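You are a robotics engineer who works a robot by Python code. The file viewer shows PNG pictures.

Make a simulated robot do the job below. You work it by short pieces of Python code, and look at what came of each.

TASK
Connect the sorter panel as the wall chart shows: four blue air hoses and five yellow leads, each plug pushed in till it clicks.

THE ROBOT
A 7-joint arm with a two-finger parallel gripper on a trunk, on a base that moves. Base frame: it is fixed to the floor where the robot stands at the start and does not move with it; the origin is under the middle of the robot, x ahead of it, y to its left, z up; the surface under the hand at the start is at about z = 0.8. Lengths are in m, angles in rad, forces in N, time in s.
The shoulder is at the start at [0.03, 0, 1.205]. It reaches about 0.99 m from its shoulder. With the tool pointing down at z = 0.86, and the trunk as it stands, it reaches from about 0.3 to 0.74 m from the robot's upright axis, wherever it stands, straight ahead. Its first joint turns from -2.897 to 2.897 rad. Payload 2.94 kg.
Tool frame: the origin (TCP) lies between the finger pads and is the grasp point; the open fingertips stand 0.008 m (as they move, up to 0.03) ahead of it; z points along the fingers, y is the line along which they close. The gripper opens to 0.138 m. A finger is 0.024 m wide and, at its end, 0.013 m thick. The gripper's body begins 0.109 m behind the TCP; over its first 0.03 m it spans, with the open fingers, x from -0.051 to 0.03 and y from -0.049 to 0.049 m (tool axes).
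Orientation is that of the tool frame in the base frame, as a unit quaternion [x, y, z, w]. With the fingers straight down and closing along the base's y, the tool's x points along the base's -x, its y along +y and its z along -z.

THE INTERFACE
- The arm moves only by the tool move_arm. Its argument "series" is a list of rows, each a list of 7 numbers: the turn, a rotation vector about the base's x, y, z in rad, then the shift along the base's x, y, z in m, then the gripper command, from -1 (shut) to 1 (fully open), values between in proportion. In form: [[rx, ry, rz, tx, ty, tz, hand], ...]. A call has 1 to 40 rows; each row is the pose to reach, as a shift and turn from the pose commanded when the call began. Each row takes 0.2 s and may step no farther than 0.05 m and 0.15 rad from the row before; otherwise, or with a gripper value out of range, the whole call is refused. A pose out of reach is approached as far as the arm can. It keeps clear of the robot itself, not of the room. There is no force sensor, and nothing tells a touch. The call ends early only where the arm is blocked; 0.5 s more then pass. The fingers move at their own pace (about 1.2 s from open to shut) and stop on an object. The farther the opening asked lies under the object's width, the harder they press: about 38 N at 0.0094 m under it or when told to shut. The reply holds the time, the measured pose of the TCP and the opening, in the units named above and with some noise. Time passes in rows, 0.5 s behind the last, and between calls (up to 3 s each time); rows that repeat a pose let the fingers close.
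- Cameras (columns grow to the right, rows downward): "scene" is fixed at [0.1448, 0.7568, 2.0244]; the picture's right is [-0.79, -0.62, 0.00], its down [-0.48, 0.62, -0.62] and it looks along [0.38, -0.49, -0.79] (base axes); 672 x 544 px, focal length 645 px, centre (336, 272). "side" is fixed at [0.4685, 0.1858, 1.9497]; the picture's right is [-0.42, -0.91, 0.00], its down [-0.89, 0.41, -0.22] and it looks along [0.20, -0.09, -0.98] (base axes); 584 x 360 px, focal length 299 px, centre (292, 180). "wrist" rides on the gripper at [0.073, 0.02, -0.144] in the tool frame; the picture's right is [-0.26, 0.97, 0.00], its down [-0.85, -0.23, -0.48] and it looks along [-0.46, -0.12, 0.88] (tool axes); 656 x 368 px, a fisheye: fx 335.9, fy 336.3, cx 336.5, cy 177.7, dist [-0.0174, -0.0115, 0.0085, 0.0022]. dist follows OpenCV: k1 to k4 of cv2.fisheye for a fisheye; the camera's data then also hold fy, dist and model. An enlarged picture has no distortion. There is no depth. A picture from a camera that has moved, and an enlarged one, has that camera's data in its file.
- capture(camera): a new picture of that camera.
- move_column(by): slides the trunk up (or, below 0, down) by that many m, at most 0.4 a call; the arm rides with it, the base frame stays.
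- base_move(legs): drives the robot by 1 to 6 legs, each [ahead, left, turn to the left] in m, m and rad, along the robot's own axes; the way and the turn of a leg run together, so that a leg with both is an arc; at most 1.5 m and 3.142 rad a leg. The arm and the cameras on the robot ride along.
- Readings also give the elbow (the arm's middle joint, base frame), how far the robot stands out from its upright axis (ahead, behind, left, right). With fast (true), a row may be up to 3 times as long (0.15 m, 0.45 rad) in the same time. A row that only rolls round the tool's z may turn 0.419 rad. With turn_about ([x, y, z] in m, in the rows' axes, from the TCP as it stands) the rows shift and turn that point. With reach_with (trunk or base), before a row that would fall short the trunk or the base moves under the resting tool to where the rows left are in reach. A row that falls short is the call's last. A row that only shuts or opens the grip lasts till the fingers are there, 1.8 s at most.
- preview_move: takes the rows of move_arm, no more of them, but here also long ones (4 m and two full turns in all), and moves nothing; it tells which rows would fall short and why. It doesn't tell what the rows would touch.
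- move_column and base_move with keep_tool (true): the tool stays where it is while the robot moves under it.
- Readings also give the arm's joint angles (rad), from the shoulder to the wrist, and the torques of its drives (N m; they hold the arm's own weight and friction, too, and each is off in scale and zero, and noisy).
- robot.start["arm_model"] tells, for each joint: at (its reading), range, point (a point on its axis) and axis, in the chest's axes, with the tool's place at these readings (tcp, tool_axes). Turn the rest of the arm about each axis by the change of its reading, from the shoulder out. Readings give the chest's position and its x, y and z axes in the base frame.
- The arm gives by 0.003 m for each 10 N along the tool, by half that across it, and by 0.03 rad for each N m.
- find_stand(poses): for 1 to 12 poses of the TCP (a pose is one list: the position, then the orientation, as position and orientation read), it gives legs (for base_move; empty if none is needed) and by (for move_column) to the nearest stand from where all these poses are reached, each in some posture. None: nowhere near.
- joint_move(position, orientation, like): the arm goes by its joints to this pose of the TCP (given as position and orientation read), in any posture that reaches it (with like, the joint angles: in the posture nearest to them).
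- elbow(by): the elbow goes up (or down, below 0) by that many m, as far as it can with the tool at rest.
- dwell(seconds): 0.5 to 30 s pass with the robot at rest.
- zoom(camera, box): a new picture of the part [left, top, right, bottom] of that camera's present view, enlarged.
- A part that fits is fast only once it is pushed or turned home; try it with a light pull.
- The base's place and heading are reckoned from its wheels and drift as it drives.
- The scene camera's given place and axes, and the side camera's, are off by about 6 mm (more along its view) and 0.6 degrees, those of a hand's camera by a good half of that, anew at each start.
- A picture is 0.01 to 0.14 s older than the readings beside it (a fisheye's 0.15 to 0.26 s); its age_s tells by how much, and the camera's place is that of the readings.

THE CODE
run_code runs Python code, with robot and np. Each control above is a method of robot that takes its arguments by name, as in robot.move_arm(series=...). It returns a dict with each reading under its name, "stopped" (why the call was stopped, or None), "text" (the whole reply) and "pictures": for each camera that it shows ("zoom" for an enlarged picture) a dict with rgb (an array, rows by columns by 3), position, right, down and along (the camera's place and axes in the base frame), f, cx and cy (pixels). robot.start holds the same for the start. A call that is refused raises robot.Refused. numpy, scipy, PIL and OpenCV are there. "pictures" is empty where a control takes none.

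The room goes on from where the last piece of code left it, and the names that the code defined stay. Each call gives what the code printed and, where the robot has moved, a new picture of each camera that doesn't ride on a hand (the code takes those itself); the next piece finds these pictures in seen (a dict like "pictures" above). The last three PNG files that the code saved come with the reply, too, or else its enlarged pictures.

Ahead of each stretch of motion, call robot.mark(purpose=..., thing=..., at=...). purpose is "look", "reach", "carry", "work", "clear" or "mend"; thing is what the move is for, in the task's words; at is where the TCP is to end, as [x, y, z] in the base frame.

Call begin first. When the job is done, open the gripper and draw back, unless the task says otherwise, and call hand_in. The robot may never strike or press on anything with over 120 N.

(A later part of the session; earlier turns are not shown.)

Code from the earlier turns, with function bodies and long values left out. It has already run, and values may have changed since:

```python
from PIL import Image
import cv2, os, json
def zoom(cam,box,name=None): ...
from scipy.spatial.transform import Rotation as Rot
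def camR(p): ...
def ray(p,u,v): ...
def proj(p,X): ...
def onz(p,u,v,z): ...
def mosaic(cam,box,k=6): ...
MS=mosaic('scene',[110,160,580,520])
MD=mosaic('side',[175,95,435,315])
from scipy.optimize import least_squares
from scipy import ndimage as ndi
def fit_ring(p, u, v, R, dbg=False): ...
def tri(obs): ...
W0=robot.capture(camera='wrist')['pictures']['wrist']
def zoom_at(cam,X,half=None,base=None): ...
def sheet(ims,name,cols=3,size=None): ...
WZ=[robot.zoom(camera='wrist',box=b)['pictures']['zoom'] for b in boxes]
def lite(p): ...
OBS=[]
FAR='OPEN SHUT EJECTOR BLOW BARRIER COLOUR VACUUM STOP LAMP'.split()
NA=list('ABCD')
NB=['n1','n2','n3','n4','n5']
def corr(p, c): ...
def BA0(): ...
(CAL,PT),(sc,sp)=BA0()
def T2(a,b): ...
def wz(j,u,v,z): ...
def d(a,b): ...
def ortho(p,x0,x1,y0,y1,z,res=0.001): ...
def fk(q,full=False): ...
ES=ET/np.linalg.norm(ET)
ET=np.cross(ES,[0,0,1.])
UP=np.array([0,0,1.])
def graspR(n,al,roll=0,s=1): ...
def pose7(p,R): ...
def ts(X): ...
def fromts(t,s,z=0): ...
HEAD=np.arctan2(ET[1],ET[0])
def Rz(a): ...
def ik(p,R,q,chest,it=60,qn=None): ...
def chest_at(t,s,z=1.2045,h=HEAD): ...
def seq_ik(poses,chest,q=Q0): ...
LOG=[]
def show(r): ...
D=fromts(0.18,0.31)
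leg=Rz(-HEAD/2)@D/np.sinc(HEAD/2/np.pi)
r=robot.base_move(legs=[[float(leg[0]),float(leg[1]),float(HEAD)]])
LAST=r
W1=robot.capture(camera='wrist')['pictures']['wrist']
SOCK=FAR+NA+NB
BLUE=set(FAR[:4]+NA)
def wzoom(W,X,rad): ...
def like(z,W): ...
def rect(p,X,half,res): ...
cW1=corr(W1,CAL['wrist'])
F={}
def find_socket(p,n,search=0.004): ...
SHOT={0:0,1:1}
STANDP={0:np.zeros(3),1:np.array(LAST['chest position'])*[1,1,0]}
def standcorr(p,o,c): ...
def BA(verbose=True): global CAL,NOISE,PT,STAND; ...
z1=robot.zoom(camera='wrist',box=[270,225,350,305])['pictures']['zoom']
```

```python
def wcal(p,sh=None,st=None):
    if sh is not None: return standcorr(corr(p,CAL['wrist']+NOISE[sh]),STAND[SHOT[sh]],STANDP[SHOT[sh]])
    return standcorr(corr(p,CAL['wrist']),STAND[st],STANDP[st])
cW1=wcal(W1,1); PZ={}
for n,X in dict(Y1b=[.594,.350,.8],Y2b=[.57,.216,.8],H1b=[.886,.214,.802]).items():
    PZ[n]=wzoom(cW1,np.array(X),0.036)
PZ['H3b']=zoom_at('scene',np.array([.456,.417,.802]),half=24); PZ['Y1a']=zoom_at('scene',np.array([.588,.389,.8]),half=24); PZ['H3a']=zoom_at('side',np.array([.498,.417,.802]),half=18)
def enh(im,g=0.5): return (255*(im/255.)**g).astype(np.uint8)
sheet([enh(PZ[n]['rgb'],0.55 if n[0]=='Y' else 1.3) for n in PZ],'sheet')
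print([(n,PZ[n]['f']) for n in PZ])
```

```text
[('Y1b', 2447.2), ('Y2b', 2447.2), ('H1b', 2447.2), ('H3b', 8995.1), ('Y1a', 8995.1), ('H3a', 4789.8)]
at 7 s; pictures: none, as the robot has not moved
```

View /workdir/runs/start0/sheet.png

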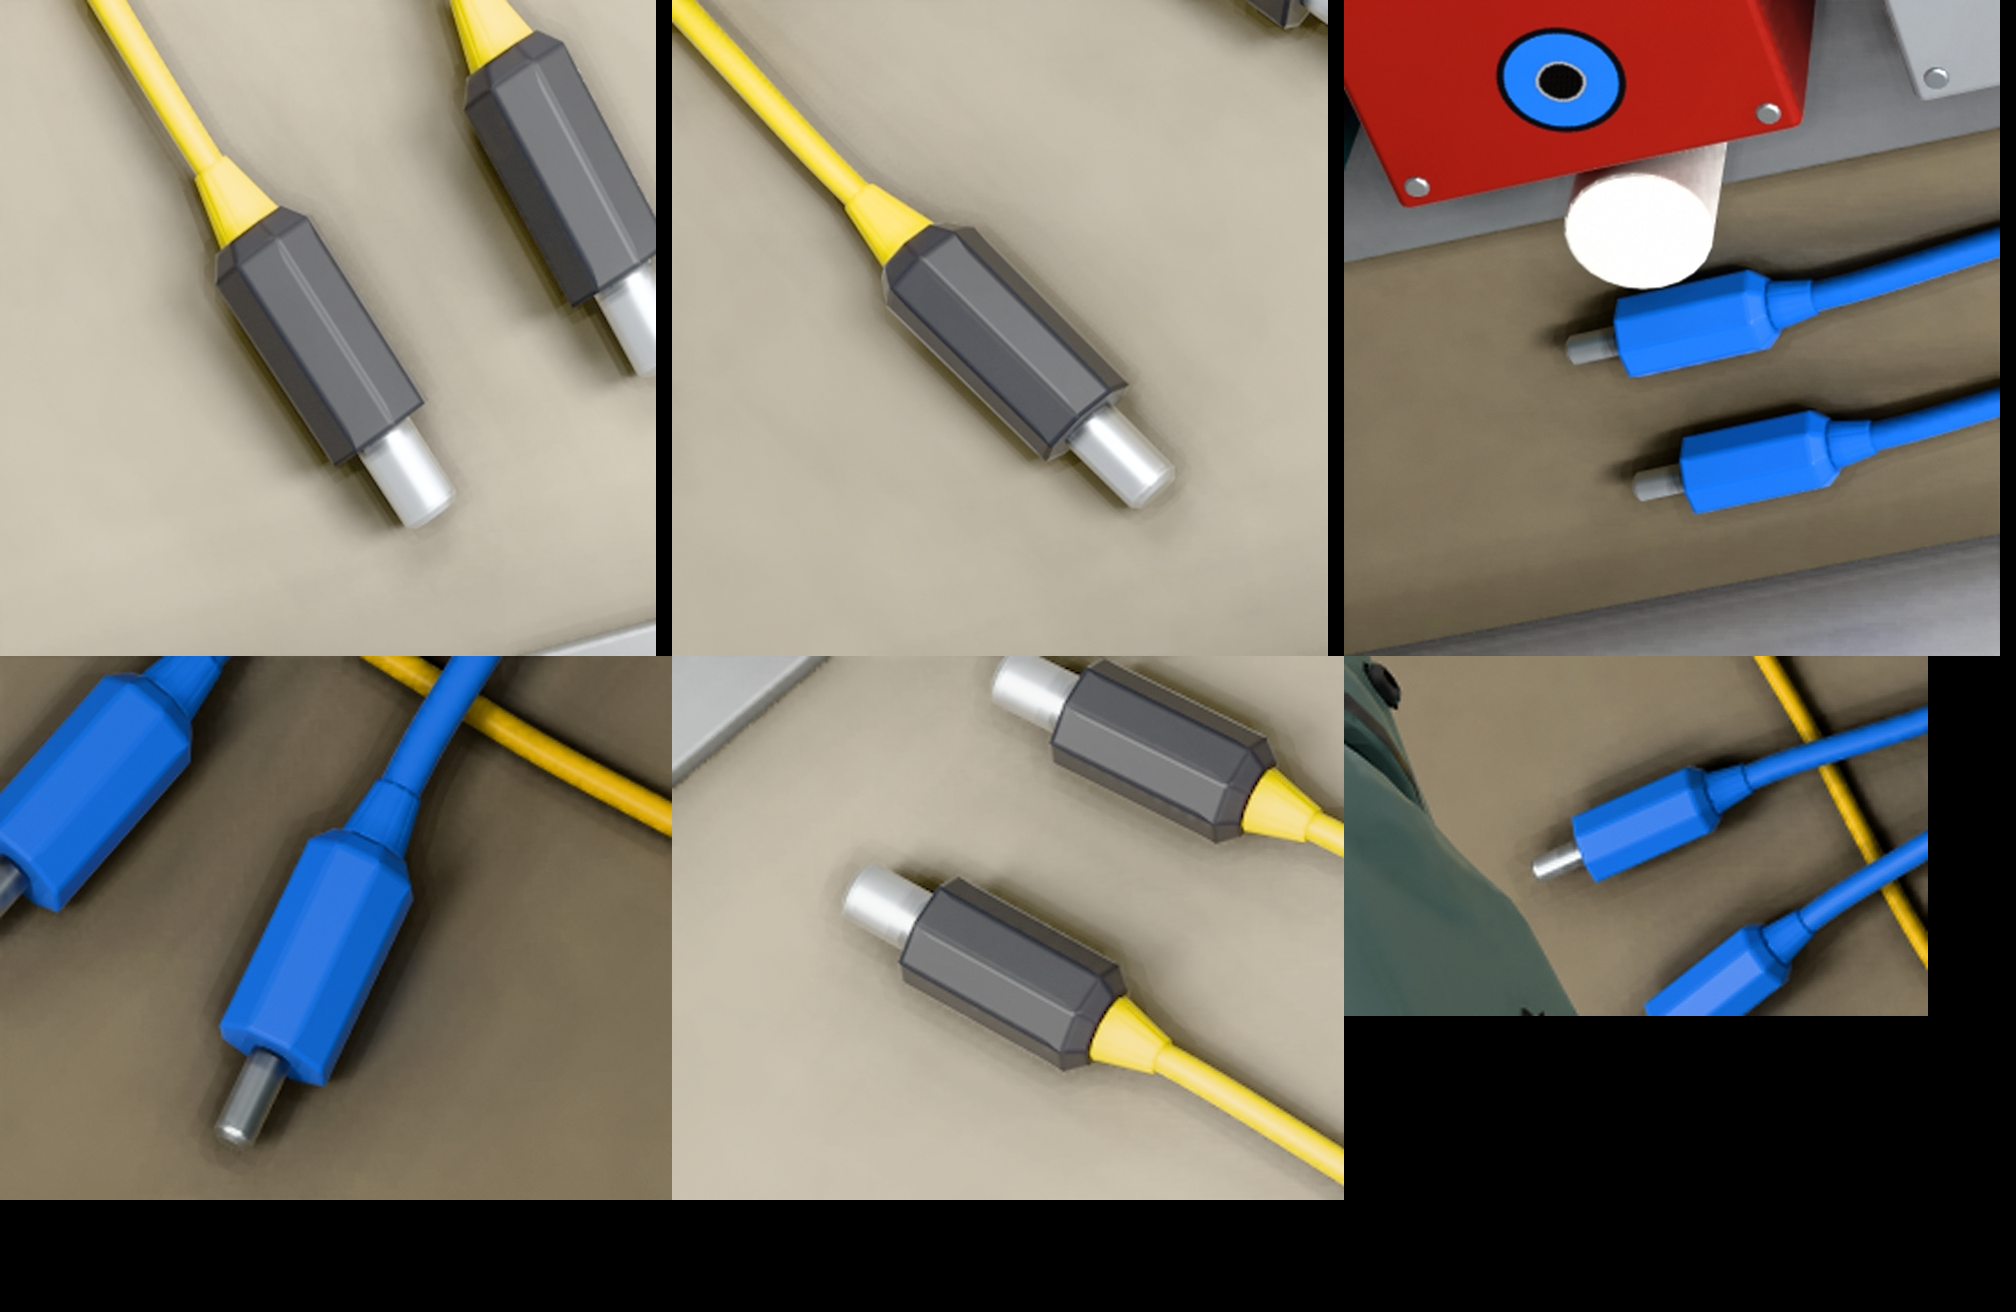

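```python
# shape: pin r, pin len, body half across flats, body end, chamfer end, chamfer half, cone r0, cone r1, cone end
SHAPE={'H':np.array([3.2,13,9.5,41,44,6.5,5.5,3.8,53])*1e-3,'Y':np.array([4.7,13,8.3,41,44,5.8,5.2,3.0,53])*1e-3}
def ring(r,x,n,ph=0): a=ph+np.arange(n)*2*np.pi/n; return np.c_[np.full(n,-x),r*np.cos(a),r*np.sin(a)]
def parts(S):
    c=1/np.cos(np.pi/8); ch=0.001
    return [np.r_[ring(S[0]-ch,0,24),ring(S[0],ch,24),ring(S[0],S[1],24)],
            np.r_[ring(S[2]*c,S[1],8,np.pi/8),ring(S[2]*c,S[3],8,np.pi/8),ring(S[5]*c,S[4],8,np.pi/8)],
            np.r_[ring(S[6],S[4],16),ring(S[7],S[8],16)]]
def plugR(n,up=UP):
    n=np.array(n,float); n/=np.linalg.norm(n); u=up-n*(n@up); u/=np.linalg.norm(u); return np.array([n,np.cross(u,n),u]).T
def contour(p,tip,R,S,step):
    PS=parts(S); UV=[proj(p,tip+P@R.T) for P in PS]; H=[cv2.convexHull(u.astype(np.float32),returnPoints=False).ravel() for u in UV]
    cx=(p['position']-tip)@R[:,0]; out=[]
    front={(0,1):0 if cx>-S[1] else 1,(1,2):1 if cx>-S[4] else 2,(0,2):0 if cx>-S[1] else 2}
    for k_ in range(3):
        h=H[k_]; cen=UV[k_][h].mean(0); poly=[UV[j][H[j]].astype(np.float32) for j in range(3)]; acc=step/2
        for a,b in zip(h,np.roll(h,-1)):
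            A,B=UV[k_][a],UV[k_][b]; L=np.linalg.norm(B-A)
            if L<1e-6: continue
            nrm=np.array([B[1]-A[1],A[0]-B[0]])/L; nrm*=np.sign(nrm@((A+B)/2-cen))
            while acc<L:
                w=acc/L; acc+=step; u=A+(B-A)*w; ok=True; inner=False
                for j in range(3):
                    if j!=k_ and cv2.pointPolygonTest(poly[j],(float(u[0]),float(u[1])),True)>-1.5:
                        inner=True
                        if front[tuple(sorted((j,k_)))]==j: ok=False
                if ok: out.append((k_,a,b,w,u[0],u[1],nrm[0],nrm[1],inner))
            acc-=L
    return np.array(out)
def feats(p,kind):
    key='F'+kind
    if key not in p:
        f=p['rgb'].astype(np.float32); f=np.sqrt(f+4)*16; r,g,b=f[...,0],f[...,1],f[...,2]
        lum=(r+g+b)/3
        Fs=[np.stack([lum,1.5*(b-r)],-1),(b-r)*1.0 if kind=='H' else -lum,(b-r) if kind=='H' else (r+g)/2-b]
        p[key]=[cv2.GaussianBlur(x,(0,0),1.0) for x in Fs]
    return p[key]
def fit_plug(views,tip,R,kind,prior=None,free_shape=False,sched=(3,2,1.2,.8,.5,.4,.4),use=(0,1,2),masks=None):
    S=SHAPE[kind].copy(); tip=np.array(tip,float); R=R.copy(); S0=S.copy()
    for rng in sched:
        M=[]
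        for vi,p in enumerate(views):
            ppm=p['f']/((tip-p['position'])@p['along'])/1000
            C=contour(p,tip,R,S,max(0.6*ppm,2)); Fs=feats(p,kind); Hh,Ww=p['rgb'].shape[:2]
            C=C[np.isin(C[:,0],use)]
            if kind=='H': C=C[~((C[:,8]>0)&(C[:,0]==2))]
            n=max(rng*ppm,2.5); o=np.arange(-n-1,n+1.01,0.5); X=C[:,4:5]+C[:,6:7]*o; Y=C[:,5:6]+C[:,7:8]*o
            G=np.zeros_like(X)
            for k_ in range(3):
                m=C[:,0]==k_
                if not m.any(): continue
                if k_==0: G[m]=np.sqrt(sum(np.gradient(ndi.map_coordinates(Fs[0][...,c],[Y[m],X[m]],order=1,mode='nearest'),axis=1)**2 for c in range(2)))
                else: G[m]=np.maximum(-np.gradient(ndi.map_coordinates(Fs[k_],[Y[m],X[m]],order=1,mode='nearest'),axis=1),0)
            Gw=G*np.exp(-0.5*(o/(n*0.9))**2); i=Gw[:,2:-2].argmax(1)+2; ar=np.arange(len(i)); g0,g1,g2=G[ar,i-1],G[ar,i],G[ar,i+1]
            d=o[i]+0.5*np.clip(0.5*(g0-g2)/np.minimum(g0-2*g1+g2,-1e-6),-1,1)
            ok=(g1>0.8)&(g1>=g0)&(g1>=g2)&(C[:,4]>3)&(C[:,4]<Ww-3)&(C[:,5]>3)&(C[:,5]<Hh-3)
            if masks and masks[vi] is not None: ok&=masks[vi](C)
            w=np.minimum(g1/3.,1)
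            M.append((p,C[ok],(C[:,4:6]+C[:,6:8]*d[:,None])[ok],w[ok],ppm,len(C)))
        def un(x): return tip+x[:3],R@Rot.from_rotvec(x[3:6]/0.02).as_matrix(),(S+x[6:] if free_shape else S)
        def res(x,raw=False):
            t,Rr,Ss=un(x); PS=parts(Ss); off=np.cumsum([0]+[len(P) for P in PS]); V=t+np.concatenate(PS)@Rr.T; r=[]
            for p,C,U,w,ppm,_ in M:
                b=off[C[:,0].astype(int)]; P=V[b+C[:,1].astype(int)]*(1-C[:,3:4])+V[b+C[:,2].astype(int)]*C[:,3:4]
                e=((proj(p,P)-U)*C[:,6:8]).sum(1)/ppm
                if raw: r.append(e); continue
                sg=max(0.1,0.5/ppm); c=max(rng*0.35,0.12,0.6/ppm); r.append(w*np.sign(e)*c*np.sqrt(np.log1p((e/c)**2))/sg)
            if raw: return r
            r.append(x[:6]/0.01)
            if prior: r.append(np.atleast_1d(prior(t,Rr)))
            if free_shape: r.append((Ss-S0)/0.001)
            return np.concatenate(r)
        s=least_squares(res,np.zeros(15 if free_shape else 6),x_scale=1e-3,diff_step=None,max_nfev=15)
        E=res(s.x,True); tip,R,S=un(s.x)
    return dict(tip=tip,R=R,S=S,kind=kind,q=[(round(float(np.mean(np.abs(e)<max(0.2,1/m[4]))*len(e)/m[5]),2)) for e,m in zip(E,M)],M=M)
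def overlay(p,f,crop=True,size=420):
    im=enh(p['rgb'],0.8).copy(); C=contour(p,f['tip'],f['R'],f['S'],3); ppm=p['f']/((f['tip']-p['position'])@p['along'])/1000
    c=proj(p,f['tip']-0.022*f['R'][:,0]); h=36*ppm; s=size/(2*h)
    Mx=np.array([[s,0,size/2-s*c[0]],[0,s,size/2-s*c[1]]]); im=cv2.warpAffine(im,Mx,(size,size),flags=cv2.INTER_CUBIC)
    C=contour(p,f['tip'],f['R'],f['S'],5/s)
    for u in C[:,4:6]@Mx[:,:2].T+Mx[:,2]: cv2.circle(im,(int(round(u[0]*8)),int(round(u[1]*8))),6,(255,0,0),-1,cv2.LINE_AA,3)
    return im
def crop(P,X,h):
    u,v=proj(P,X).astype(int); q=dict(P); q['rgb']=P['rgb'][max(v-h,0):v+h,max(u-h,0):u+h]; q['cx']=P['cx']-max(u-h,0); q['cy']=P['cy']-max(v-h,0); return q
cMD=corr(MD,CAL['side']); cMS=corr(MS,CAL['scene'])
ims=[];PL={}
for n,nd,wv in [('Y1b',[1,.09,0],[wcal(PZ['Y1b'],1)]),('Y2b',[.97,.25,0],[wcal(PZ['Y2b'],1),wcal(WZ[4],0)]),('H1b',-ES,[wcal(z1,1)]),('H3b',[-.22,.975,0],[wcal(WZ[5],0)])]:
    R=plugR(nd); c=PT[n]-0.025*R[:,0]; V=wv+[crop(cMS,c,150),crop(cMD,c,100)]
    f=fit_plug(V,PT[n],R,n[0],free_shape=True); PL[n]=f
    print(n,f['tip'],f['R'][:,0],f['R'][:,2],(f['S']*1000).round(2),f['q']); ims+=[overlay(v,f) for v in (V[0],V[-2],V[-1])]
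sheet(ims,'sheet',cols=3)
```

```text
Y1b [0.6184 0.3532 0.8009] [ 0.9828  0.1848 -0.0011] [-0.0075  0.0455  0.9989] [ 4.5  12.94  7.65 41.03 43.99  5.25  5.05 -2.49 53.15] [0.59, 0.73, 0.52]
Y2b [0.593  0.2224 0.8013] [ 0.9537  0.3006 -0.0005] [-0.0148  0.0485  0.9987] [ 4.57 12.39  7.6  40.34 43.23  5.38  5.25  2.5  52.39] [0.73, 0.53, 0.75, 0.67]
H1b [0.8849 0.1885 0.8007] [-0.1    -0.995  -0.0012] [-0.0368  0.0025  0.9993] [ 3.   12.82  7.84 40.73 45.26  4.74  4.9   3.61 52.64] [0.67, 0.73, 0.79]
H3b [0.4509 0.4419 0.7999] [-0.2287  0.9715 -0.0629] [0.0089 0.0667 0.9977] [ 2.89 12.12  7.82 40.18 43.39  5.81  5.26  3.31 52.84] [0.56, 0.65, 0.58]
at 7 s; pictures: sheet.png
```

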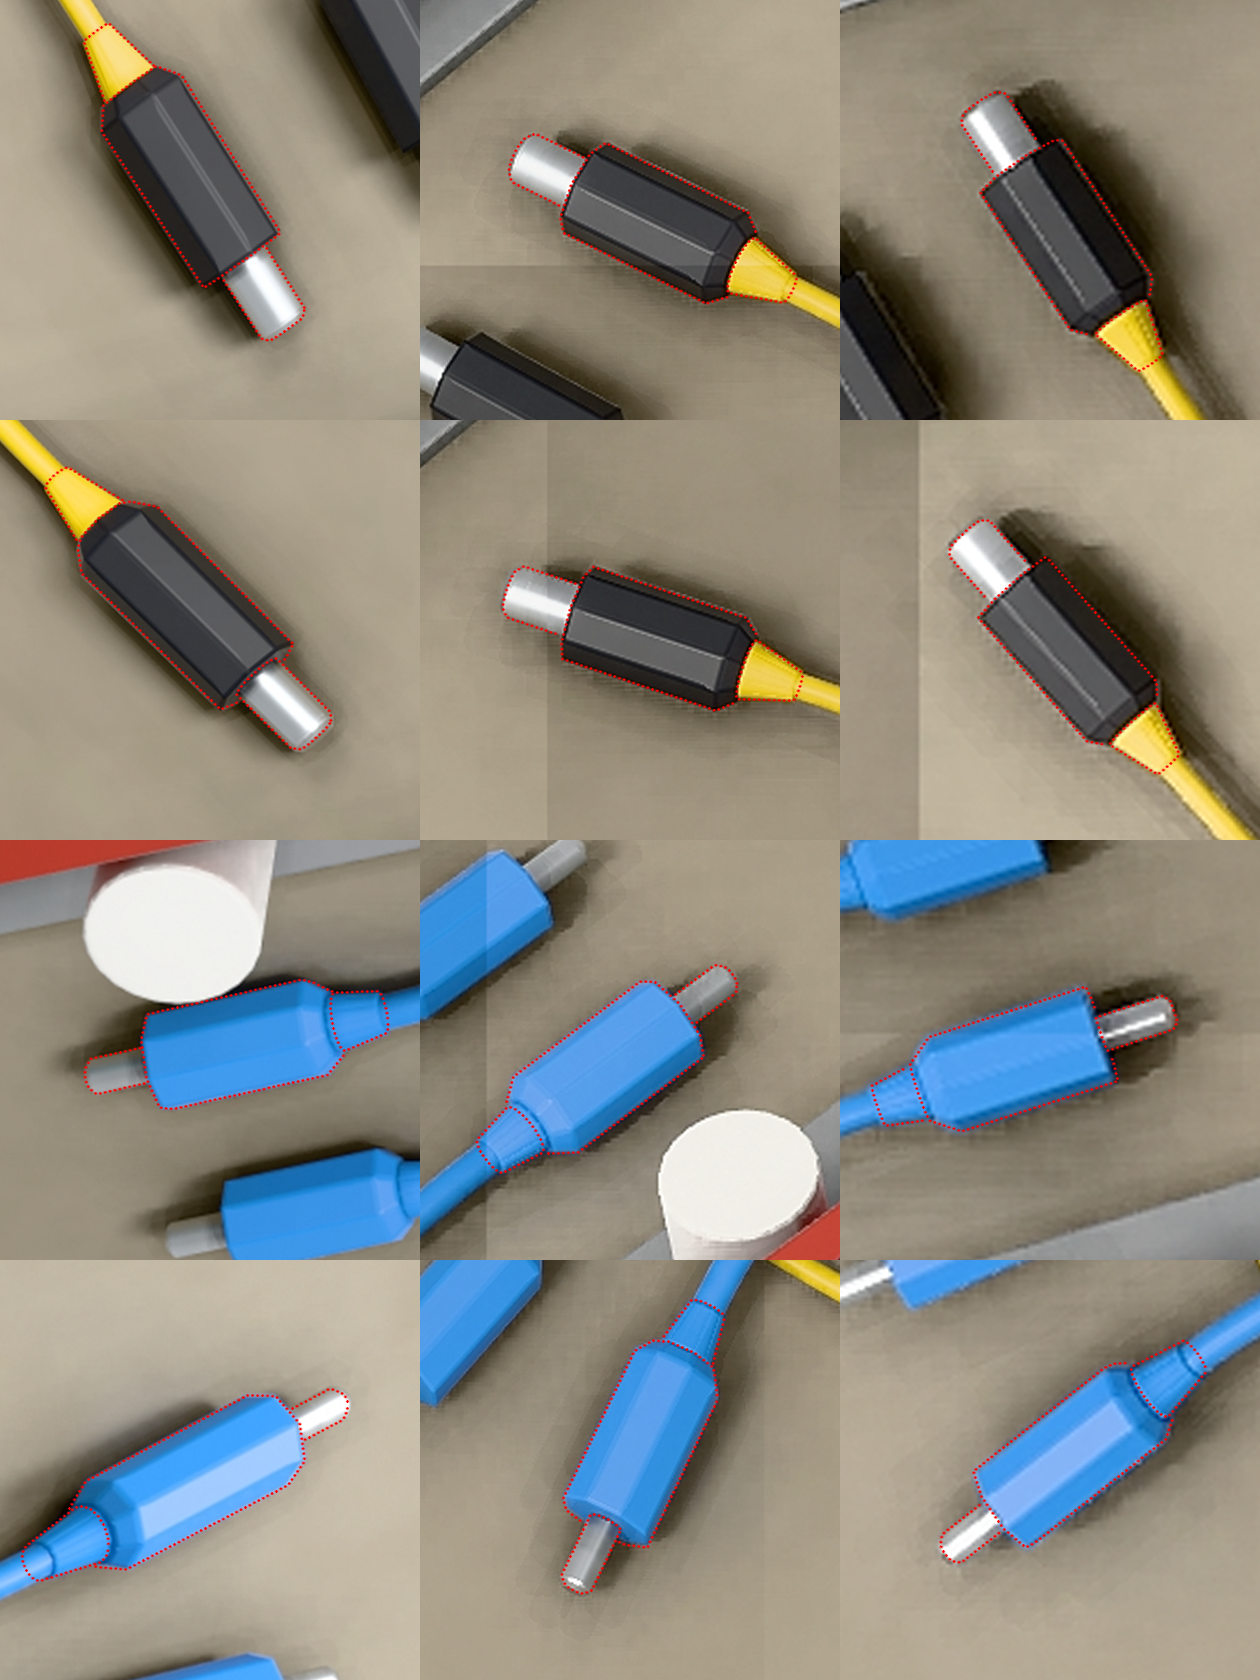

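```python
SHAPE={'H':np.array([3.0,12.5,7.8,40.5,43.8,5.5,5.1,3.5,52.6])*1e-3,'Y':np.array([4.5,12.5,7.7,40.5,43.6,5.4,5.15,2.6,52.6])*1e-3}
CUR=1
def to_odo(p,R=None):
    o=STAND[CUR]; c=STANDP[CUR]; Q=Rz(-o[2]); pp=c+Q@(np.asarray(p,float)-c-np.array([o[0],o[1],0]))
    return pp if R is None else (pp,Q@R)
def to_world(p,R=None):
    o=STAND[CUR]; c=STANDP[CUR]; Q=Rz(o[2]); pp=c+Q@(np.asarray(p,float)-c)+np.array([o[0],o[1],0])
    return pp if R is None else (pp,Q@R)
def chest_now(): 
    return to_world(np.array(LAST['chest position']),np.array(LAST['chest axes']).T)
def q_now(): return np.array(LAST['joint angles'])
# commanded pose, in the readings' frame
CMD=[np.array(LAST['position']),Rot.from_quat(LAST['orientation']).as_matrix(),1.0]
def gcmd(w): return float(np.clip(2*w/0.138-1,-1,1))
from scipy.interpolate import CubicSpline, PchipInterpolator
from scipy.spatial.transform import RotationSpline
def plan(wps,vmax=0.04,wmax=0.125,grip=None,gspan=(0,1),ease=True,nmin=1):
    """wps: world poses (p,R). Smooth path from the commanded pose; returns rows and world poses"""
    p0,R0=to_world(CMD[0],CMD[1]); P=[p0]+[np.array(w[0],float) for w in wps]; Rs=[R0]+[w[1] for w in wps]
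    rv=[Rot.from_matrix(b@a.T).as_rotvec() for a,b in zip(Rs,Rs[1:])]
    L=np.array([max(np.linalg.norm(b-a)/vmax,np.linalg.norm(r)/wmax,1e-3) for a,b,r in zip(P,P[1:],rv)]); T=np.r_[0,np.cumsum(L)]
    u=np.linspace(0,T[-1],400); seg=np.clip(np.searchsorted(T,u,side='right')-1,0,len(L)-1); a=(u-T[seg])/L[seg]
    pos=np.array([P[i]+(P[i+1]-P[i])*x for i,x in zip(seg,a)]); qs=np.array([Rot.from_matrix(Rot.from_rotvec(rv[i]*x).as_matrix()@Rs[i]).as_quat() for i,x in zip(seg,a)])
    for i in range(1,400):
        if qs[i]@qs[i-1]<0: qs[i]*=-1
    if len(wps)>1:
        sg=min(0.6/T[-1]*400,30); m=int(4*sg)+1
        def sm(x): y=np.r_[2*x[0]-x[m:0:-1],x,2*x[-1]-x[-2:-m-2:-1]]; return ndi.gaussian_filter1d(y,sg,axis=0)[m:-m]
        pos=sm(pos); qs=sm(qs)
    n=max(int(np.ceil(T[-1]+(1.5 if ease and T[-1]>1 else 0))),nmin); 
    v=np.ones(n)
    if ease and n>=3: v[0]=0.45; v[-1]=0.35
    if ease and n>=6: v[1]=0.85; v[-2]=0.75
    s=np.cumsum(v)/v.sum()*T[-1]; rows=[]; poses=[]
    for j,x in enumerate(s):
        p=np.array([np.interp(x,u,pos[:,c]) for c in range(3)]); q=np.array([np.interp(x,u,qs[:,c]) for c in range(4)]); R=Rot.from_quat(q).as_matrix()
        if j==n-1: p,R=P[-1],Rs[-1]
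        po,Ro=to_odo(p,R); g=CMD[2] if grip is None else CMD[2]+(grip-CMD[2])*np.clip(((j+1)/n-gspan[0])/max(gspan[1]-gspan[0],1e-6),0,1)
        rows.append([*map(float,Rot.from_matrix(Ro@CMD[1].T).as_rotvec()),*map(float,po-CMD[0]),float(g)]); poses.append((p,R))
    return rows,poses
def run(rows,quiet=False):
    global LAST
    r=robot.move_arm(series=rows); LAST=r; LOG.append({a:b for a,b in r.items() if a!='pictures'})
    l=np.array(rows[-1]); CMD[0]=CMD[0]+l[3:6]; CMD[1]=Rot.from_rotvec(l[:3]).as_matrix()@CMD[1]; CMD[2]=float(l[6])
    if r['stopped'] or 'short' in r['text'] or 'commanded' in r['text']: print('!!',r['text'])
    if not quiet: print('t',r['t'],'rows',len(rows),'err mm',((np.array(r['position'])-CMD[0])*1000).round(1),'rot',Rot.from_matrix(Rot.from_quat(r['orientation']).as_matrix()@CMD[1].T).as_rotvec().round(3),'w',r['width'],'J',np.round(r['joint angles'],2),'tau',r['joint torques'],'chest z',r['chest position'][2])
    return r
def sim(poses):
    q=q_now(); ch=chest_now(); out=[]
    for p,R in poses: q,e=ik(p,R,q,ch,it=25); out.append(np.r_[q,e])
    return np.array(out)
f=PL['H1b']; n=f['R'][:,0]*[1,1,0]; G=f['tip']-0.029*f['R'][:,0]
for al in (45,50):
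  for yw in (0,5,8,12):
    R=graspR(Rz(np.radians(yw))@n,np.radians(al)); rows,poses=plan([(G-0.018*R[:,2],R)])
    print(al,yw,sim(poses)[-1].round(3),robot.preview_move(series=rows)['text'][:200])
```

```text
45 0 [-0.374  1.663 -0.121  0.38  -0.604  1.434 -1.03   0.012] would fall short: row 15, 16 (row 15: the arm is stretched; short by 0.015 m and 0.07 rad; the last pose is in reach with the trunk moved by -0.05 m; with reach_with the robot looks for a place from w
45 5 [-0.382  1.646 -0.111  0.429 -0.654  1.369 -1.06   0.   ] every row is in reach
45 8 [-0.395  1.565 -0.111  0.603 -0.686  1.267 -1.03   0.   ] every row is in reach
45 12 [-0.409  1.494 -0.114  0.76  -0.73   1.162 -1.009  0.   ] every row is in reach
50 0 [-0.333  1.734 -0.08   0.192 -0.58   1.481 -1.117  0.001] every row is in reach
50 5 [-0.354  1.545 -0.077  0.588 -0.63   1.267 -1.055  0.   ] every row is in reach
50 8 [-0.362  1.492 -0.078  0.703 -0.659  1.19  -1.047  0.   ] every row is in reach
50 12 [-0.37   1.437 -0.08   0.826 -0.7    1.1   -1.042  0.   ] every row is in reach
at 7 s; pictures: scene, side
```

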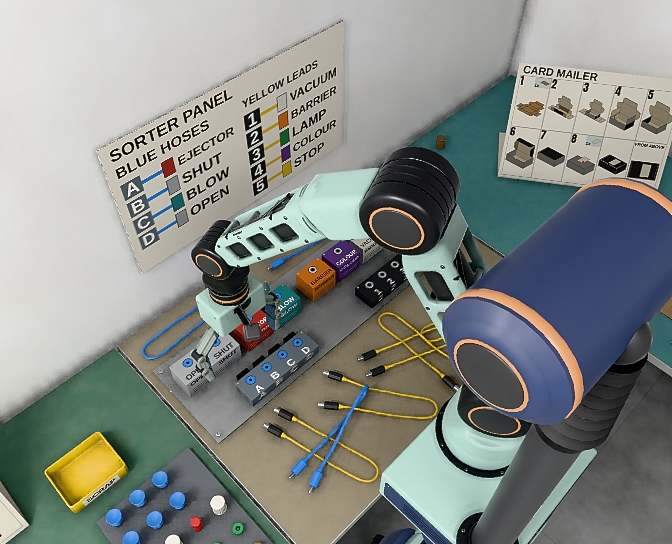

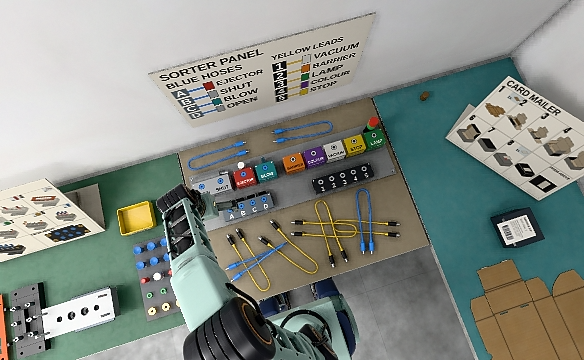

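```python
def shot(names=None,search=0.005,add=True,verbose=True):
    """wrist picture; finds the sockets in view; returns the id"""
    W=robot.capture(camera='wrist')['pictures']['wrist']; c=wcal(W,st=CUR); sh=max(SHOTS)+1; SHOTS[sh]=W; got=[]
    for n in names or SOCK:
        if n in USED: continue
        u,v=proj(c,PT[n]); dd=PT[n]-c['position']; dist=np.linalg.norm(dd)
        if not(12<u<644 and 12<v<300) or dist>0.55 or -dd[2]/dist<0.2 or dd@c['along']/dist<0.45: continue
        z=wzoom(c,PT[n],0.022+search); f=find_socket(like(z,c),n,search)
        if f['score']>0.65 and min(f['qi'],f['qo'])>0.6 and f['dif']<0.0005:
            got.append((n,lite(z),f,dist))
    SHOTOBS[sh]=[('wrist',sh,z,f['uv'],n,max(0.00008/d,0.0003)*z['f']) for n,z,f,d in got]
    if verbose: print('shot',sh,' '.join('%s(%.1f,%.1f)'%(n,*(ts(f['X']-PT[n])*1000)) for n,z,f,d in got))
    if add and len(got)>=3: OBS.extend(SHOTOBS[sh]); SHOT[sh]=CUR
    return sh
SHOTS={0:W0,1:W1}; SHOTOBS={}; USED=set()
Rg=graspR(Rz(np.radians(7))@n,np.radians(47))
pre=G-0.018*Rg[:,2]+0.08*UP
rows,poses=plan([(pre,Rg)],grip=gcmd(0.028),gspan=(0,0.6))
robot.mark(purpose='reach',thing='blue air hose, first plug',at=list(map(float,to_odo(G-0.018*Rg[:,2]))))
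r=run(rows); sh=shot(search=0.008)
Image.fromarray(SHOTS[sh]['rgb']).save('w.png')
```

```text
t 11.2 rows 17 err mm [ 0.4 -0.2 -1.4] rot [ 0.002  0.005 -0.003] w 0.028 J [-0.38  1.35 -0.08  0.78 -0.68  1.28 -1.06] tau [0.73, -22.93, -2.54, -6.33, -1.11, 0.65, 0.06] chest z 1.205
shot 2 EJECTOR(-2.8,-3.5) BLOW(-3.0,-3.9) A(-3.5,-3.3) B(-3.5,-3.5) C(-3.6,-3.7) D(-3.7,-3.9)
at 11 s; pictures: scene, side, w.png
```

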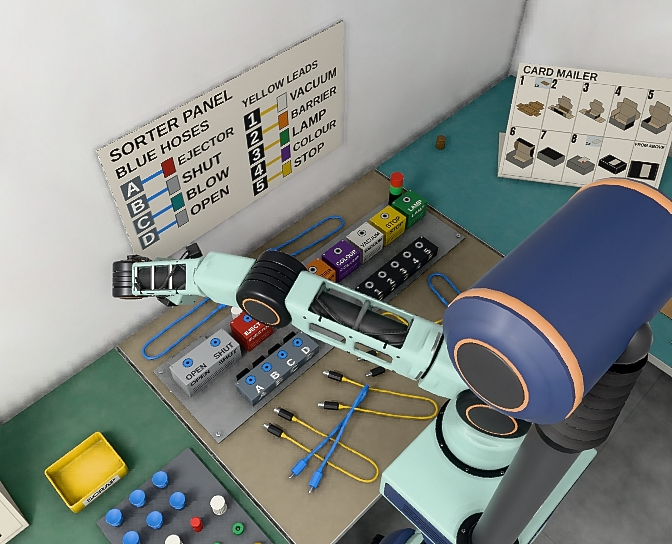

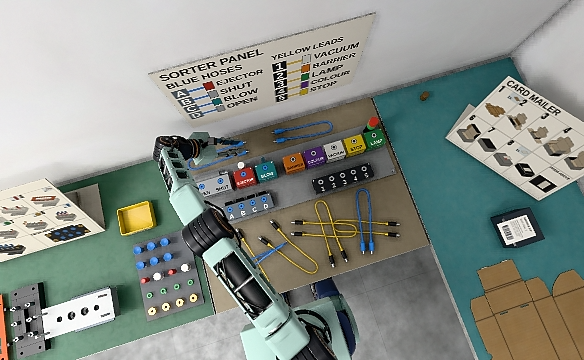

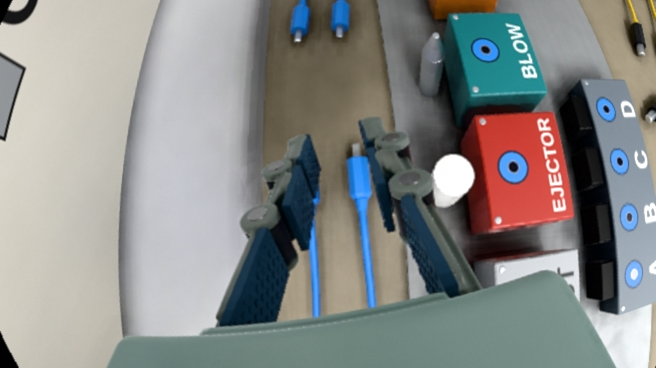

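```python
BA()
cW=wcal(SHOTS[2],2)
tcp,Rt=to_world(CMD[0],CMD[1])
zs=zoom_at('scene',tcp,half=30); zd=zoom_at('side',tcp,half=24); zw=robot.zoom(camera='wrist',box=[255,100,435,260])['pictures']['zoom']
sheet([zs,zd,zw],'sheet')
```

```text
cost 26.8 148
wrist [-0.002   0.001  -0.0016 -0.0017 -0.0017  0.0027] [0.001  0.0008 0.003  0.0015 0.0015 0.0024]
stand {0: array([-0., -0.,  0.]), 1: array([-0.0003,  0.001 ,  0.0033])}
 noise 0 [-0.     -0.0003  0.0005  0.0011  0.0006  0.0001]
 noise 1 [-0.0001  0.0002 -0.0005 -0.0005 -0.0001 -0.0004]
 noise 2 [-0.      0.0001 -0.     -0.0011 -0.0009  0.0011]
A [0.6906 0.3414 0.8312] [0.0019 0.0015 0.0032] OPEN [0.8094 0.4014 0.8562] H1b [0.8826 0.187  0.8034]
[0.1321, 0.1762, 0.3283, 0.072]
at 11 s; pictures: none, as the robot has not moved
```

View /workdir/runs/start0/sheet.png

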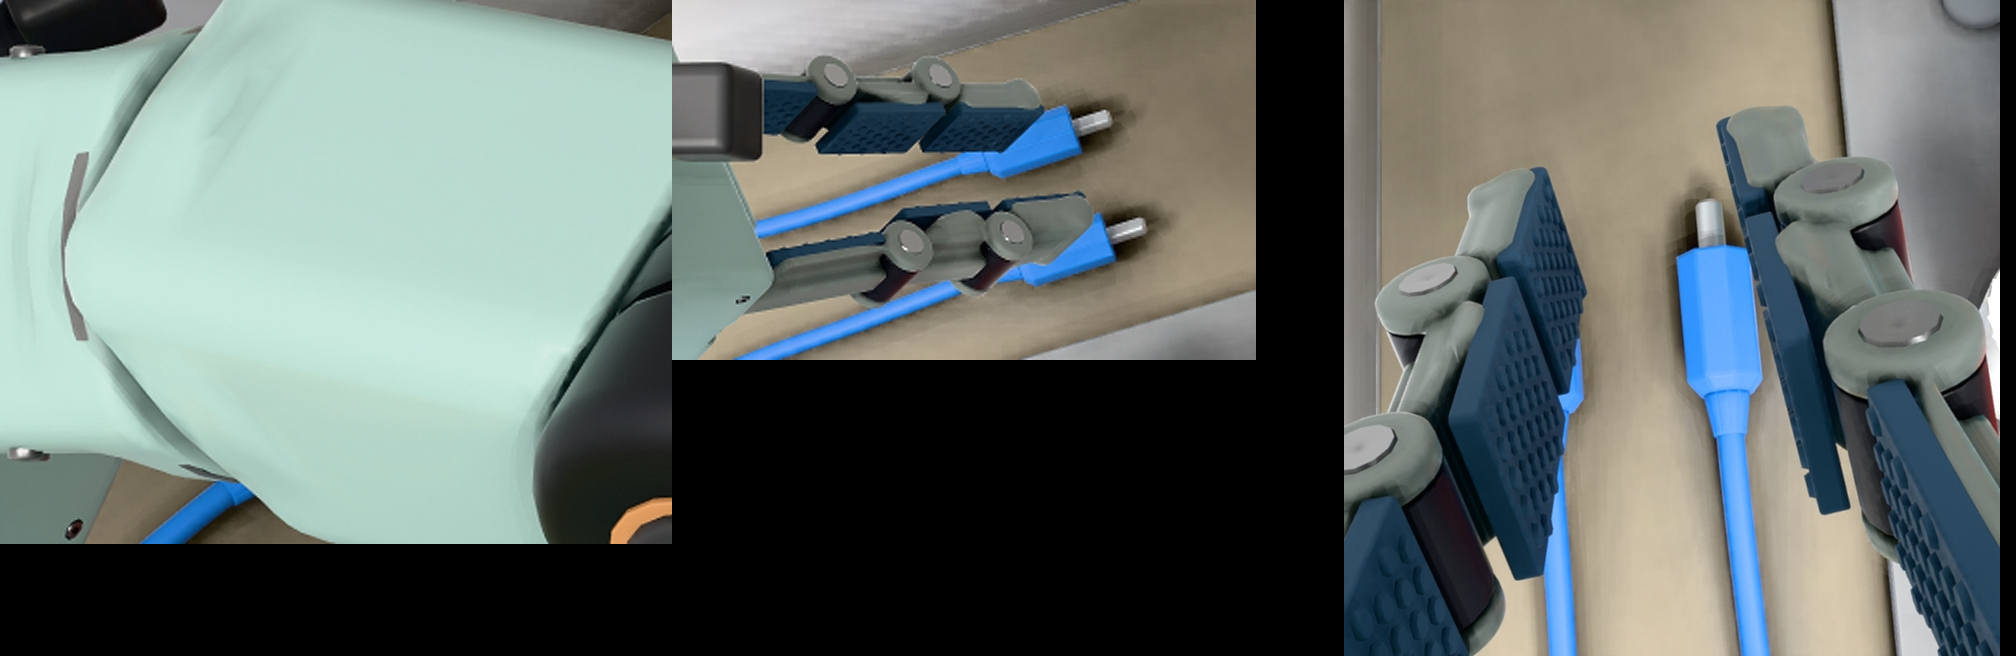

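```python
TC_P=np.array([0.073,0.02,-0.144])
# nominal camera mount, from the readings so far
Ms=[]
for W,rr in ((W0,robot.start),(W1,LOG[0]),(SHOTS[2],LOG[-1])):
    Rr=Rot.from_quat(rr['orientation']).as_matrix(); print(Rr.T@(W['position']-np.array(rr['position'])),(camR(W)@Rr).round(3).tolist())
cz=wcal(zw,2); cd=corr(zd,CAL['side'])
print('cmd tcp',tcp)
for nm,a_,b_ in [('L disc1',(84,278),(264,75)),('L disc2',(24,447),(159,76)),('R disc1',(492,178),(340,232)),('R disc2',(556,325),(239,241)),('L tip up',(202,168),(371,107)),('L tip low',(242,292),(335,152)),('R tip up',(373,122),(412,192))]:
    X,e=tri([(cz,a_),(cd,b_)]); print(nm,X,(Rt.T@(X-tcp)*1000).round(1),np.round(e,4))
cMD=corr(MD,CAL['side']); cMS=corr(MS,CAL['scene'])
c=PT['H1b']+0.025*ES; V=[cz,wcal(z1,1),crop(cMS,c,150),crop(cMD,c,100)]
f=fit_plug(V,PT['H1b']+[.002,0,-.001],PL['H1b']['R'],'H'); print(f['tip'],f['R'][:,0],f['q']); PL['H1b']=f
sheet([overlay(v,f) for v in V],'sheet',cols=4)
```

```text
[ 0.0727  0.0218 -0.1433] [[-0.263, 0.965, -0.002], [-0.847, -0.232, -0.477], [-0.461, -0.124, 0.879]]
[ 0.0721  0.0211 -0.1444] [[-0.263, 0.965, -0.001], [-0.848, -0.232, -0.476], [-0.46, -0.124, 0.879]]
[ 0.0722  0.0194 -0.1461] [[-0.263, 0.965, -0.001], [-0.849, -0.232, -0.476], [-0.459, -0.124, 0.88]]
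cmd tcp [0.888  0.2292 0.8939]
L disc1 [0.9169 0.226  0.9077] [ 12.2 -28.8  -7.4] [0. 0.]
L disc2 [0.9156 0.2533 0.9396] [ 14.  -28.  -49.4] [0.0003 0.0003]
R disc1 [0.8616 0.2242 0.9046] [10.5 26.5 -4.8] [0. 0.]
R disc2 [0.8607 0.2513 0.9334] [ 10.4  26.9 -44.4] [0. 0.]
L tip up [0.9053 0.2009 0.877 ] [  9.4 -16.6  32. ] [0.0008 0.0008]
L tip low [0.9052 0.2171 0.8565] [-16.4 -16.9  35.8] [0. 0.]
R tip up [0.8759 0.1995 0.8744] [ 8.2 12.8 34.3] [0.0002 0.0002]
[0.8839 0.1866 0.8026] [-0.1029 -0.9947 -0.0008] [0.55, 0.55, 0.77, 0.61]
at 11 s; pictures: sheet.png
```

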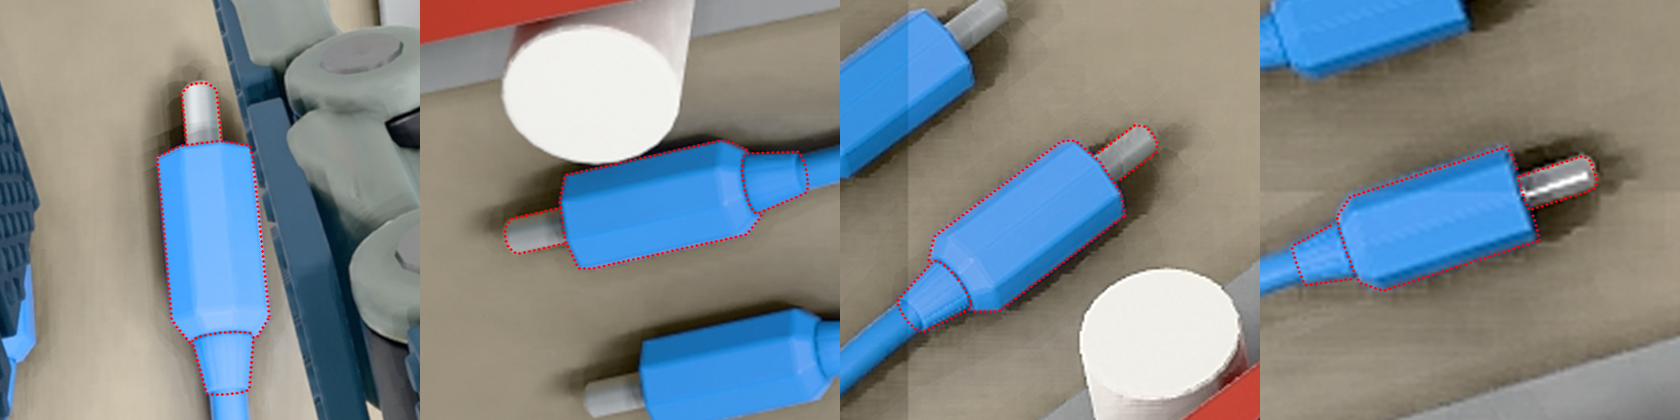

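```python
MN=dict(position=np.array([0.0727,0.0203,-0.1443]))
Rm=Rot.from_matrix(np.array([[-0.263,0.965,-0.001],[-0.848,-0.232,-0.476],[-0.46,-0.124,0.879]])).as_matrix(); MN['right'],MN['down'],MN['along']=Rm
def mount(): return corr(MN,CAL['wrist'])
def tool_of(c):
    m=mount(); R=camR(c).T@camR(m); R=Rot.from_matrix(R).as_matrix(); return c['position']-R@m['position'],R
def intool(z): return like(z,mount())
tp,tR=tool_of(cW); print('true-cmd',(tp-tcp)*1000,Rot.from_matrix(tR@Rt.T).as_rotvec())
zt=intool(zw)
for zz in (0.028,0.030,0.033):
    print(zz,[(onz(zt,*uv,zz)*1000).round(1) for uv in ((202,168),(242,292),(373,122))])
for nm,a_,b_ in [('L disc1',(84,278),(264,75)),('L disc2',(24,447),(159,76)),('R disc1',(492,178),(340,232)),('R disc2',(556,325),(239,241)),('L tip up',(202,168),(371,107)),('L tip low',(242,292),(335,152)),('R tip up',(373,122),(412,192))]:
    X,e=tri([(cz,a_),(cd,b_)]); print(nm,(tR.T@(X-tp)*1000).round(1))
z=robot.zoom(camera='wrist',box=[285,110,385,210])['pictures']['zoom']; ZF=z
im=z['rgb'].copy(); zt=intool(z)
for y in (-0.014,0.014):
    P=proj(zt,np.array([[.012,y,0],[.012,y,.03],[-.012,y,.03],[-.012,y,0]])); cv2.polylines(im,[(P*8).astype(np.int32)],False,(255,0,0),1,cv2.LINE_AA,3)
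Image.fromarray(enh(im,0.7)).save('a.png')
```

```text
true-cmd [ 1.517   1.5537 -0.3894] [ 0.0019  0.0035 -0.0035]
0.028 [array([ 12.1, -13.7,  28. ]), array([-10.8, -14. ,  28. ]), array([12.2, 14.2, 28. ])]
0.03 [array([ 11.4, -14.1,  30. ]), array([-11.8, -14.3,  30. ]), array([11.5, 14.2, 30. ])]
0.033 [array([ 10.3, -14.6,  33. ]), array([-13.3, -14.9,  33. ]), array([10.5, 14.1, 33. ])]
L disc1 [ 13.6 -27.2  -6.9]
L disc2 [ 15.3 -26.3 -48.9]
R disc1 [11.9 28.1 -3.9]
R disc2 [ 11.7  28.6 -43.5]
L tip up [ 10.9 -15.2  32.6]
L tip low [-15.  -15.5  36.5]
R tip up [ 9.6 14.2 35.1]
at 11 s; pictures: a.png
```

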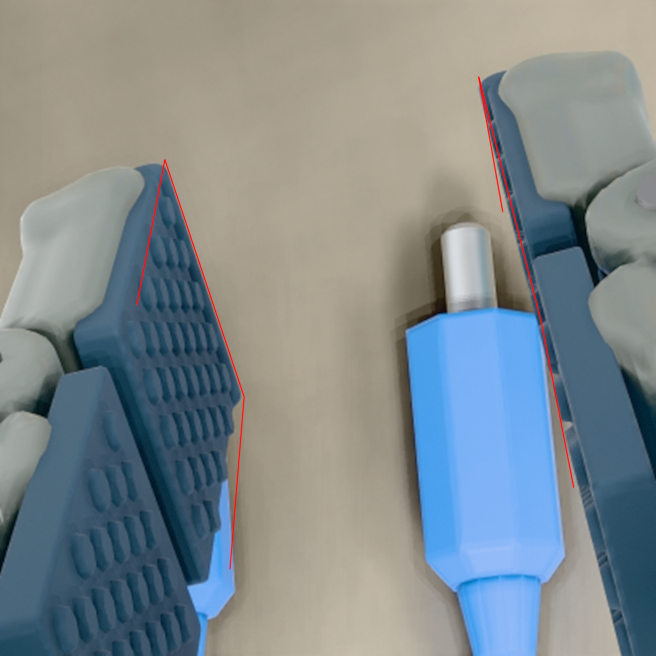

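```python
FT=0.0305
def grasp_pose(f,R,depth=0.0058,back=0.0157):
    """TCP so that the front pad corner is 'back' behind the tip and the low corner 'depth' under the plug's axis"""
    n=f['R'][:,0]; y=R[:,1]; nn=n-y*(n@y); nn/=np.linalg.norm(nn); u=np.cross(nn,y); u*=np.sign(u@R[:,0])
    cl=FT*R[:,2]-0.012*R[:,0]; cf=FT*R[:,2]+0.012*R[:,0]
    a=back+(cf-cl)@nn      # low corner this far behind the tip
    return f['tip']-a*n-depth*u-cl
ERR=[tp-tcp,tR@Rt.T]
def cmdpose(p,R): return p-ERR[0],ERR[1].T@R
def pnp(sh,extra=()):
    """camera pose of a shot from its sockets, with the reading as a prior"""
    W=SHOTS[sh]; ob=SHOTOBS[sh]; c0=wcal(W,st=CUR)
    def res(x):
        c=corr(c0,x); r=[x/np.array([.001]*3+[.002]*3)]
        for _,_,z,uv,n,s in ob: r.append((proj(like(z,c),PT[n])-uv)/s)
        return np.concatenate(r)
    s=least_squares(res,np.zeros(6),x_scale=1e-3,loss='soft_l1',f_scale=2)
    return corr(c0,s.x),s.x,2*s.cost
def look(names=None,search=0.005,add=True,upd=True):
    global cW,tp,tR,sh
    sh=shot(names,search,add); cW,x,c=pnp(sh); tp,tR=tool_of(cW); pc,Rc=to_world(CMD[0],CMD[1])
    print(' pnp',(x*1000).round(1),'cost',round(c,1),'true-cmd',((tp-pc)*1000).round(1),(Rot.from_matrix(tR@Rc.T).as_rotvec()*1000).round(1))
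    if upd: ERR[0]=tp-pc; ERR[1]=tR@Rc.T
    return cW
def wz_at(X,rad=0.04): return like(wzoom(cW,np.array(X),rad),cW)
def draw_pads(im,p,w,t=None,R=None):
    t=tp if t is None else t; R=tR if R is None else R
    for y in (-w/2,w/2):
        P=proj(p,t+np.array([[.012,y,0],[.012,y,.03],[-.012,y,.03],[-.012,y,0]])@R.T); cv2.polylines(im,[(P*8).astype(np.int32)],False,(255,0,0),1,cv2.LINE_AA,3)
f=PL['H1b']; gp=grasp_pose(f,Rg); print(gp,tp)
rows,poses=plan([cmdpose(gp,Rg)],vmax=0.025); print(robot.preview_move(series=rows)['text'][:100])
r=run(rows); look()
z=wz_at(f['tip']-0.022*f['R'][:,0]); f2=fit_plug([z],f['tip'],f['R'],'H',prior=lambda t,R:np.r_[(t[2]-f['tip'][2])/0.0002,R[2,0]/0.005]); print(f2['tip']-f['tip'],f2['q'])
print('low corner over axis',(tp+FT*tR[:,2]-0.012*tR[:,0]-f['tip'])[2],'off',tR.T@(tp-gp))
sheet([overlay(z,f2,size=500),cv2.resize(zoom_at('side',f['tip']-0.022*f['R'][:,0],half=24)['rgb'],(811,500))],'sheet')
```

```text
[0.8871 0.2317 0.8273] [0.8896 0.2307 0.8935]
every row is in reach
t 12.5 rows 5 err mm [0.3 0.5 2.6] rot [ 0.007  0.001 -0.003] w 0.028 J [-0.38  1.49 -0.09  0.69 -0.68  1.24 -1.02] tau [1.22, -22.11, -2.37, -5.33, -0.87, 0.56, 0.01] chest z 1.205
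shot 3 EJECTOR(1.9,1.4)
 pnp [ 0.9 -1.3 -0.9  0.6  0.7 -0.3] cost 3.3 true-cmd [0.9 1.8 1.5] [5.  0.1 1.7]
[-0.0006  0.0001 -0.    ] [0.48]
low corner over axis -0.0038995521334619365 off [ 0.0011  0.0006 -0.0016]
at 12 s; pictures: scene, side
```

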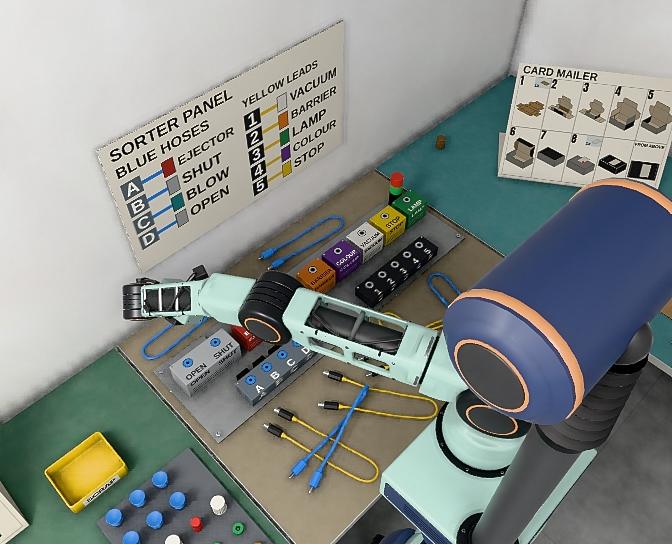

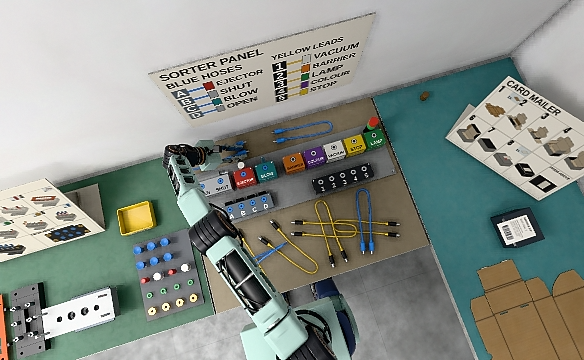

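```python
zd=zoom_at('side',f['tip']-0.022*f['R'][:,0],half=24); cd=corr(zd,CAL['side']); im=zd['rgb'].copy(); draw_pads(im,cd,0.028)
zz=wz_at(f['tip']-0.03*f['R'][:,0],0.05); im2=enh(zz['rgb'],.7); draw_pads(im2,zz,0.028)
sheet([im2,cv2.resize(im,(1064,656))[:,200:1000]],'sheet',cols=2)
Image.fromarray(SHOTS[sh]['rgb']).save('w.png')
```

```text
at 12 s; pictures: sheet.png, w.png
```

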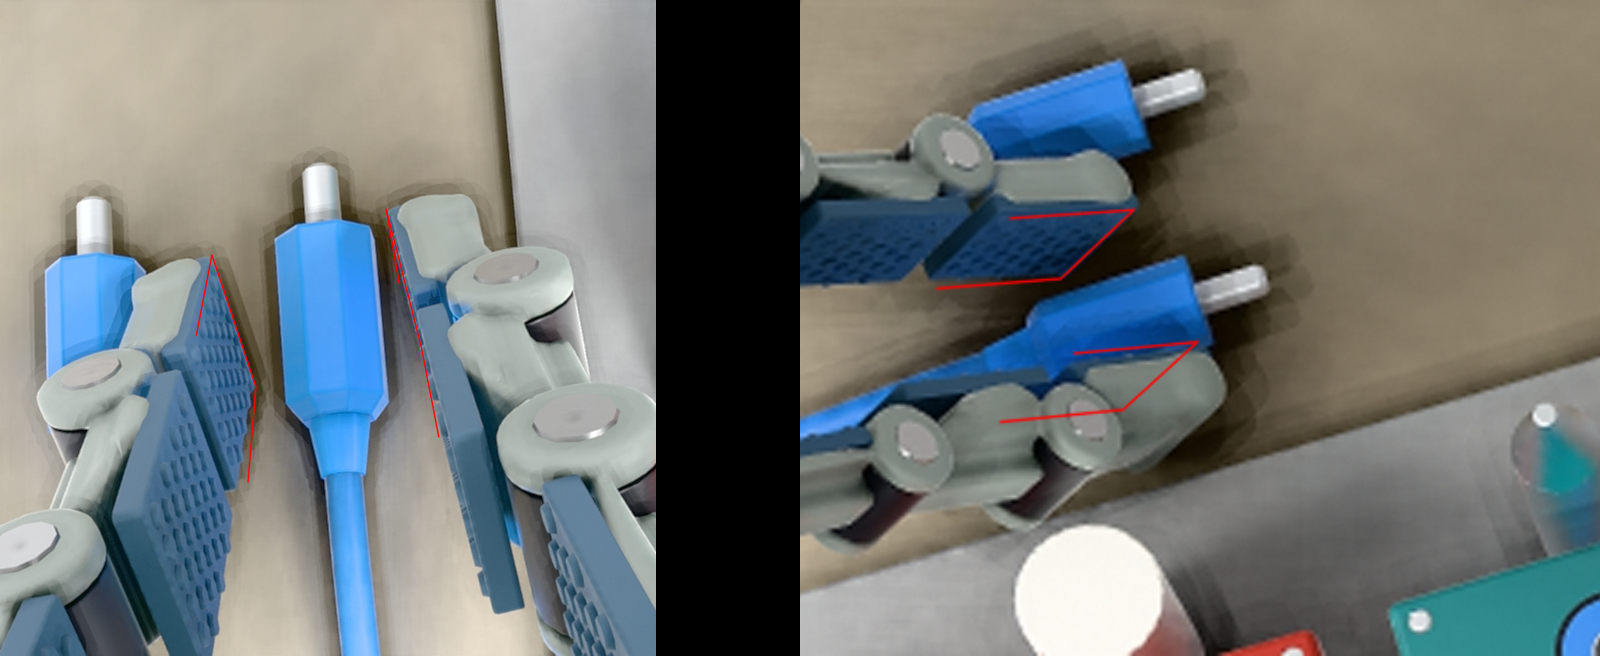

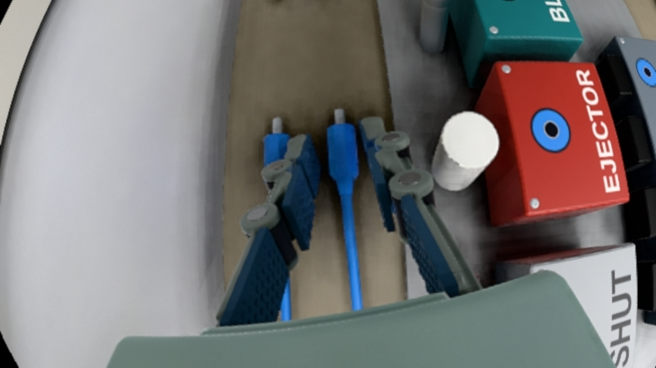

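```python
robot.mark(purpose='reach',thing='blue air hose, first plug',at=list(map(float,CMD[0]-0.0017*UP)))
r=run([[0,0,0,0,0,-0.0017,CMD[2]],[0,0,0,0,0,-0.0017,-1]])
look(add=False)
zz=wz_at(f['tip']-0.025*f['R'][:,0],0.04); zd=zoom_at('side',f['tip']-0.022*f['R'][:,0],half=24)
im2=enh(zz['rgb'],.7); draw_pads(im2,zz,r['width']); im=zd['rgb'].copy(); draw_pads(im,corr(zd,CAL['side']),r['width'])
sheet([im2,cv2.resize(im,(1064,656))[:,200:1000]],'sheet',cols=2)
```

```text
t 13.3 rows 2 err mm [-0.4  0.4  3.2] rot [ 0.004  0.001 -0.001] w 0.0161 J [-0.38  1.49 -0.09  0.69 -0.68  1.24 -1.02] tau [1.17, -20.87, -2.75, -4.95, -0.56, 0.16, 0.0] chest z 1.205
shot 4 EJECTOR(0.6,-1.1)
 pnp [ 0.6  1.  -0.3 -0.4  0.4  0.4] cost 1.4 true-cmd [0.7 2.3 1.4] [2.5 1.6 1.5]
at 13 s; pictures: scene, side, sheet.png
```

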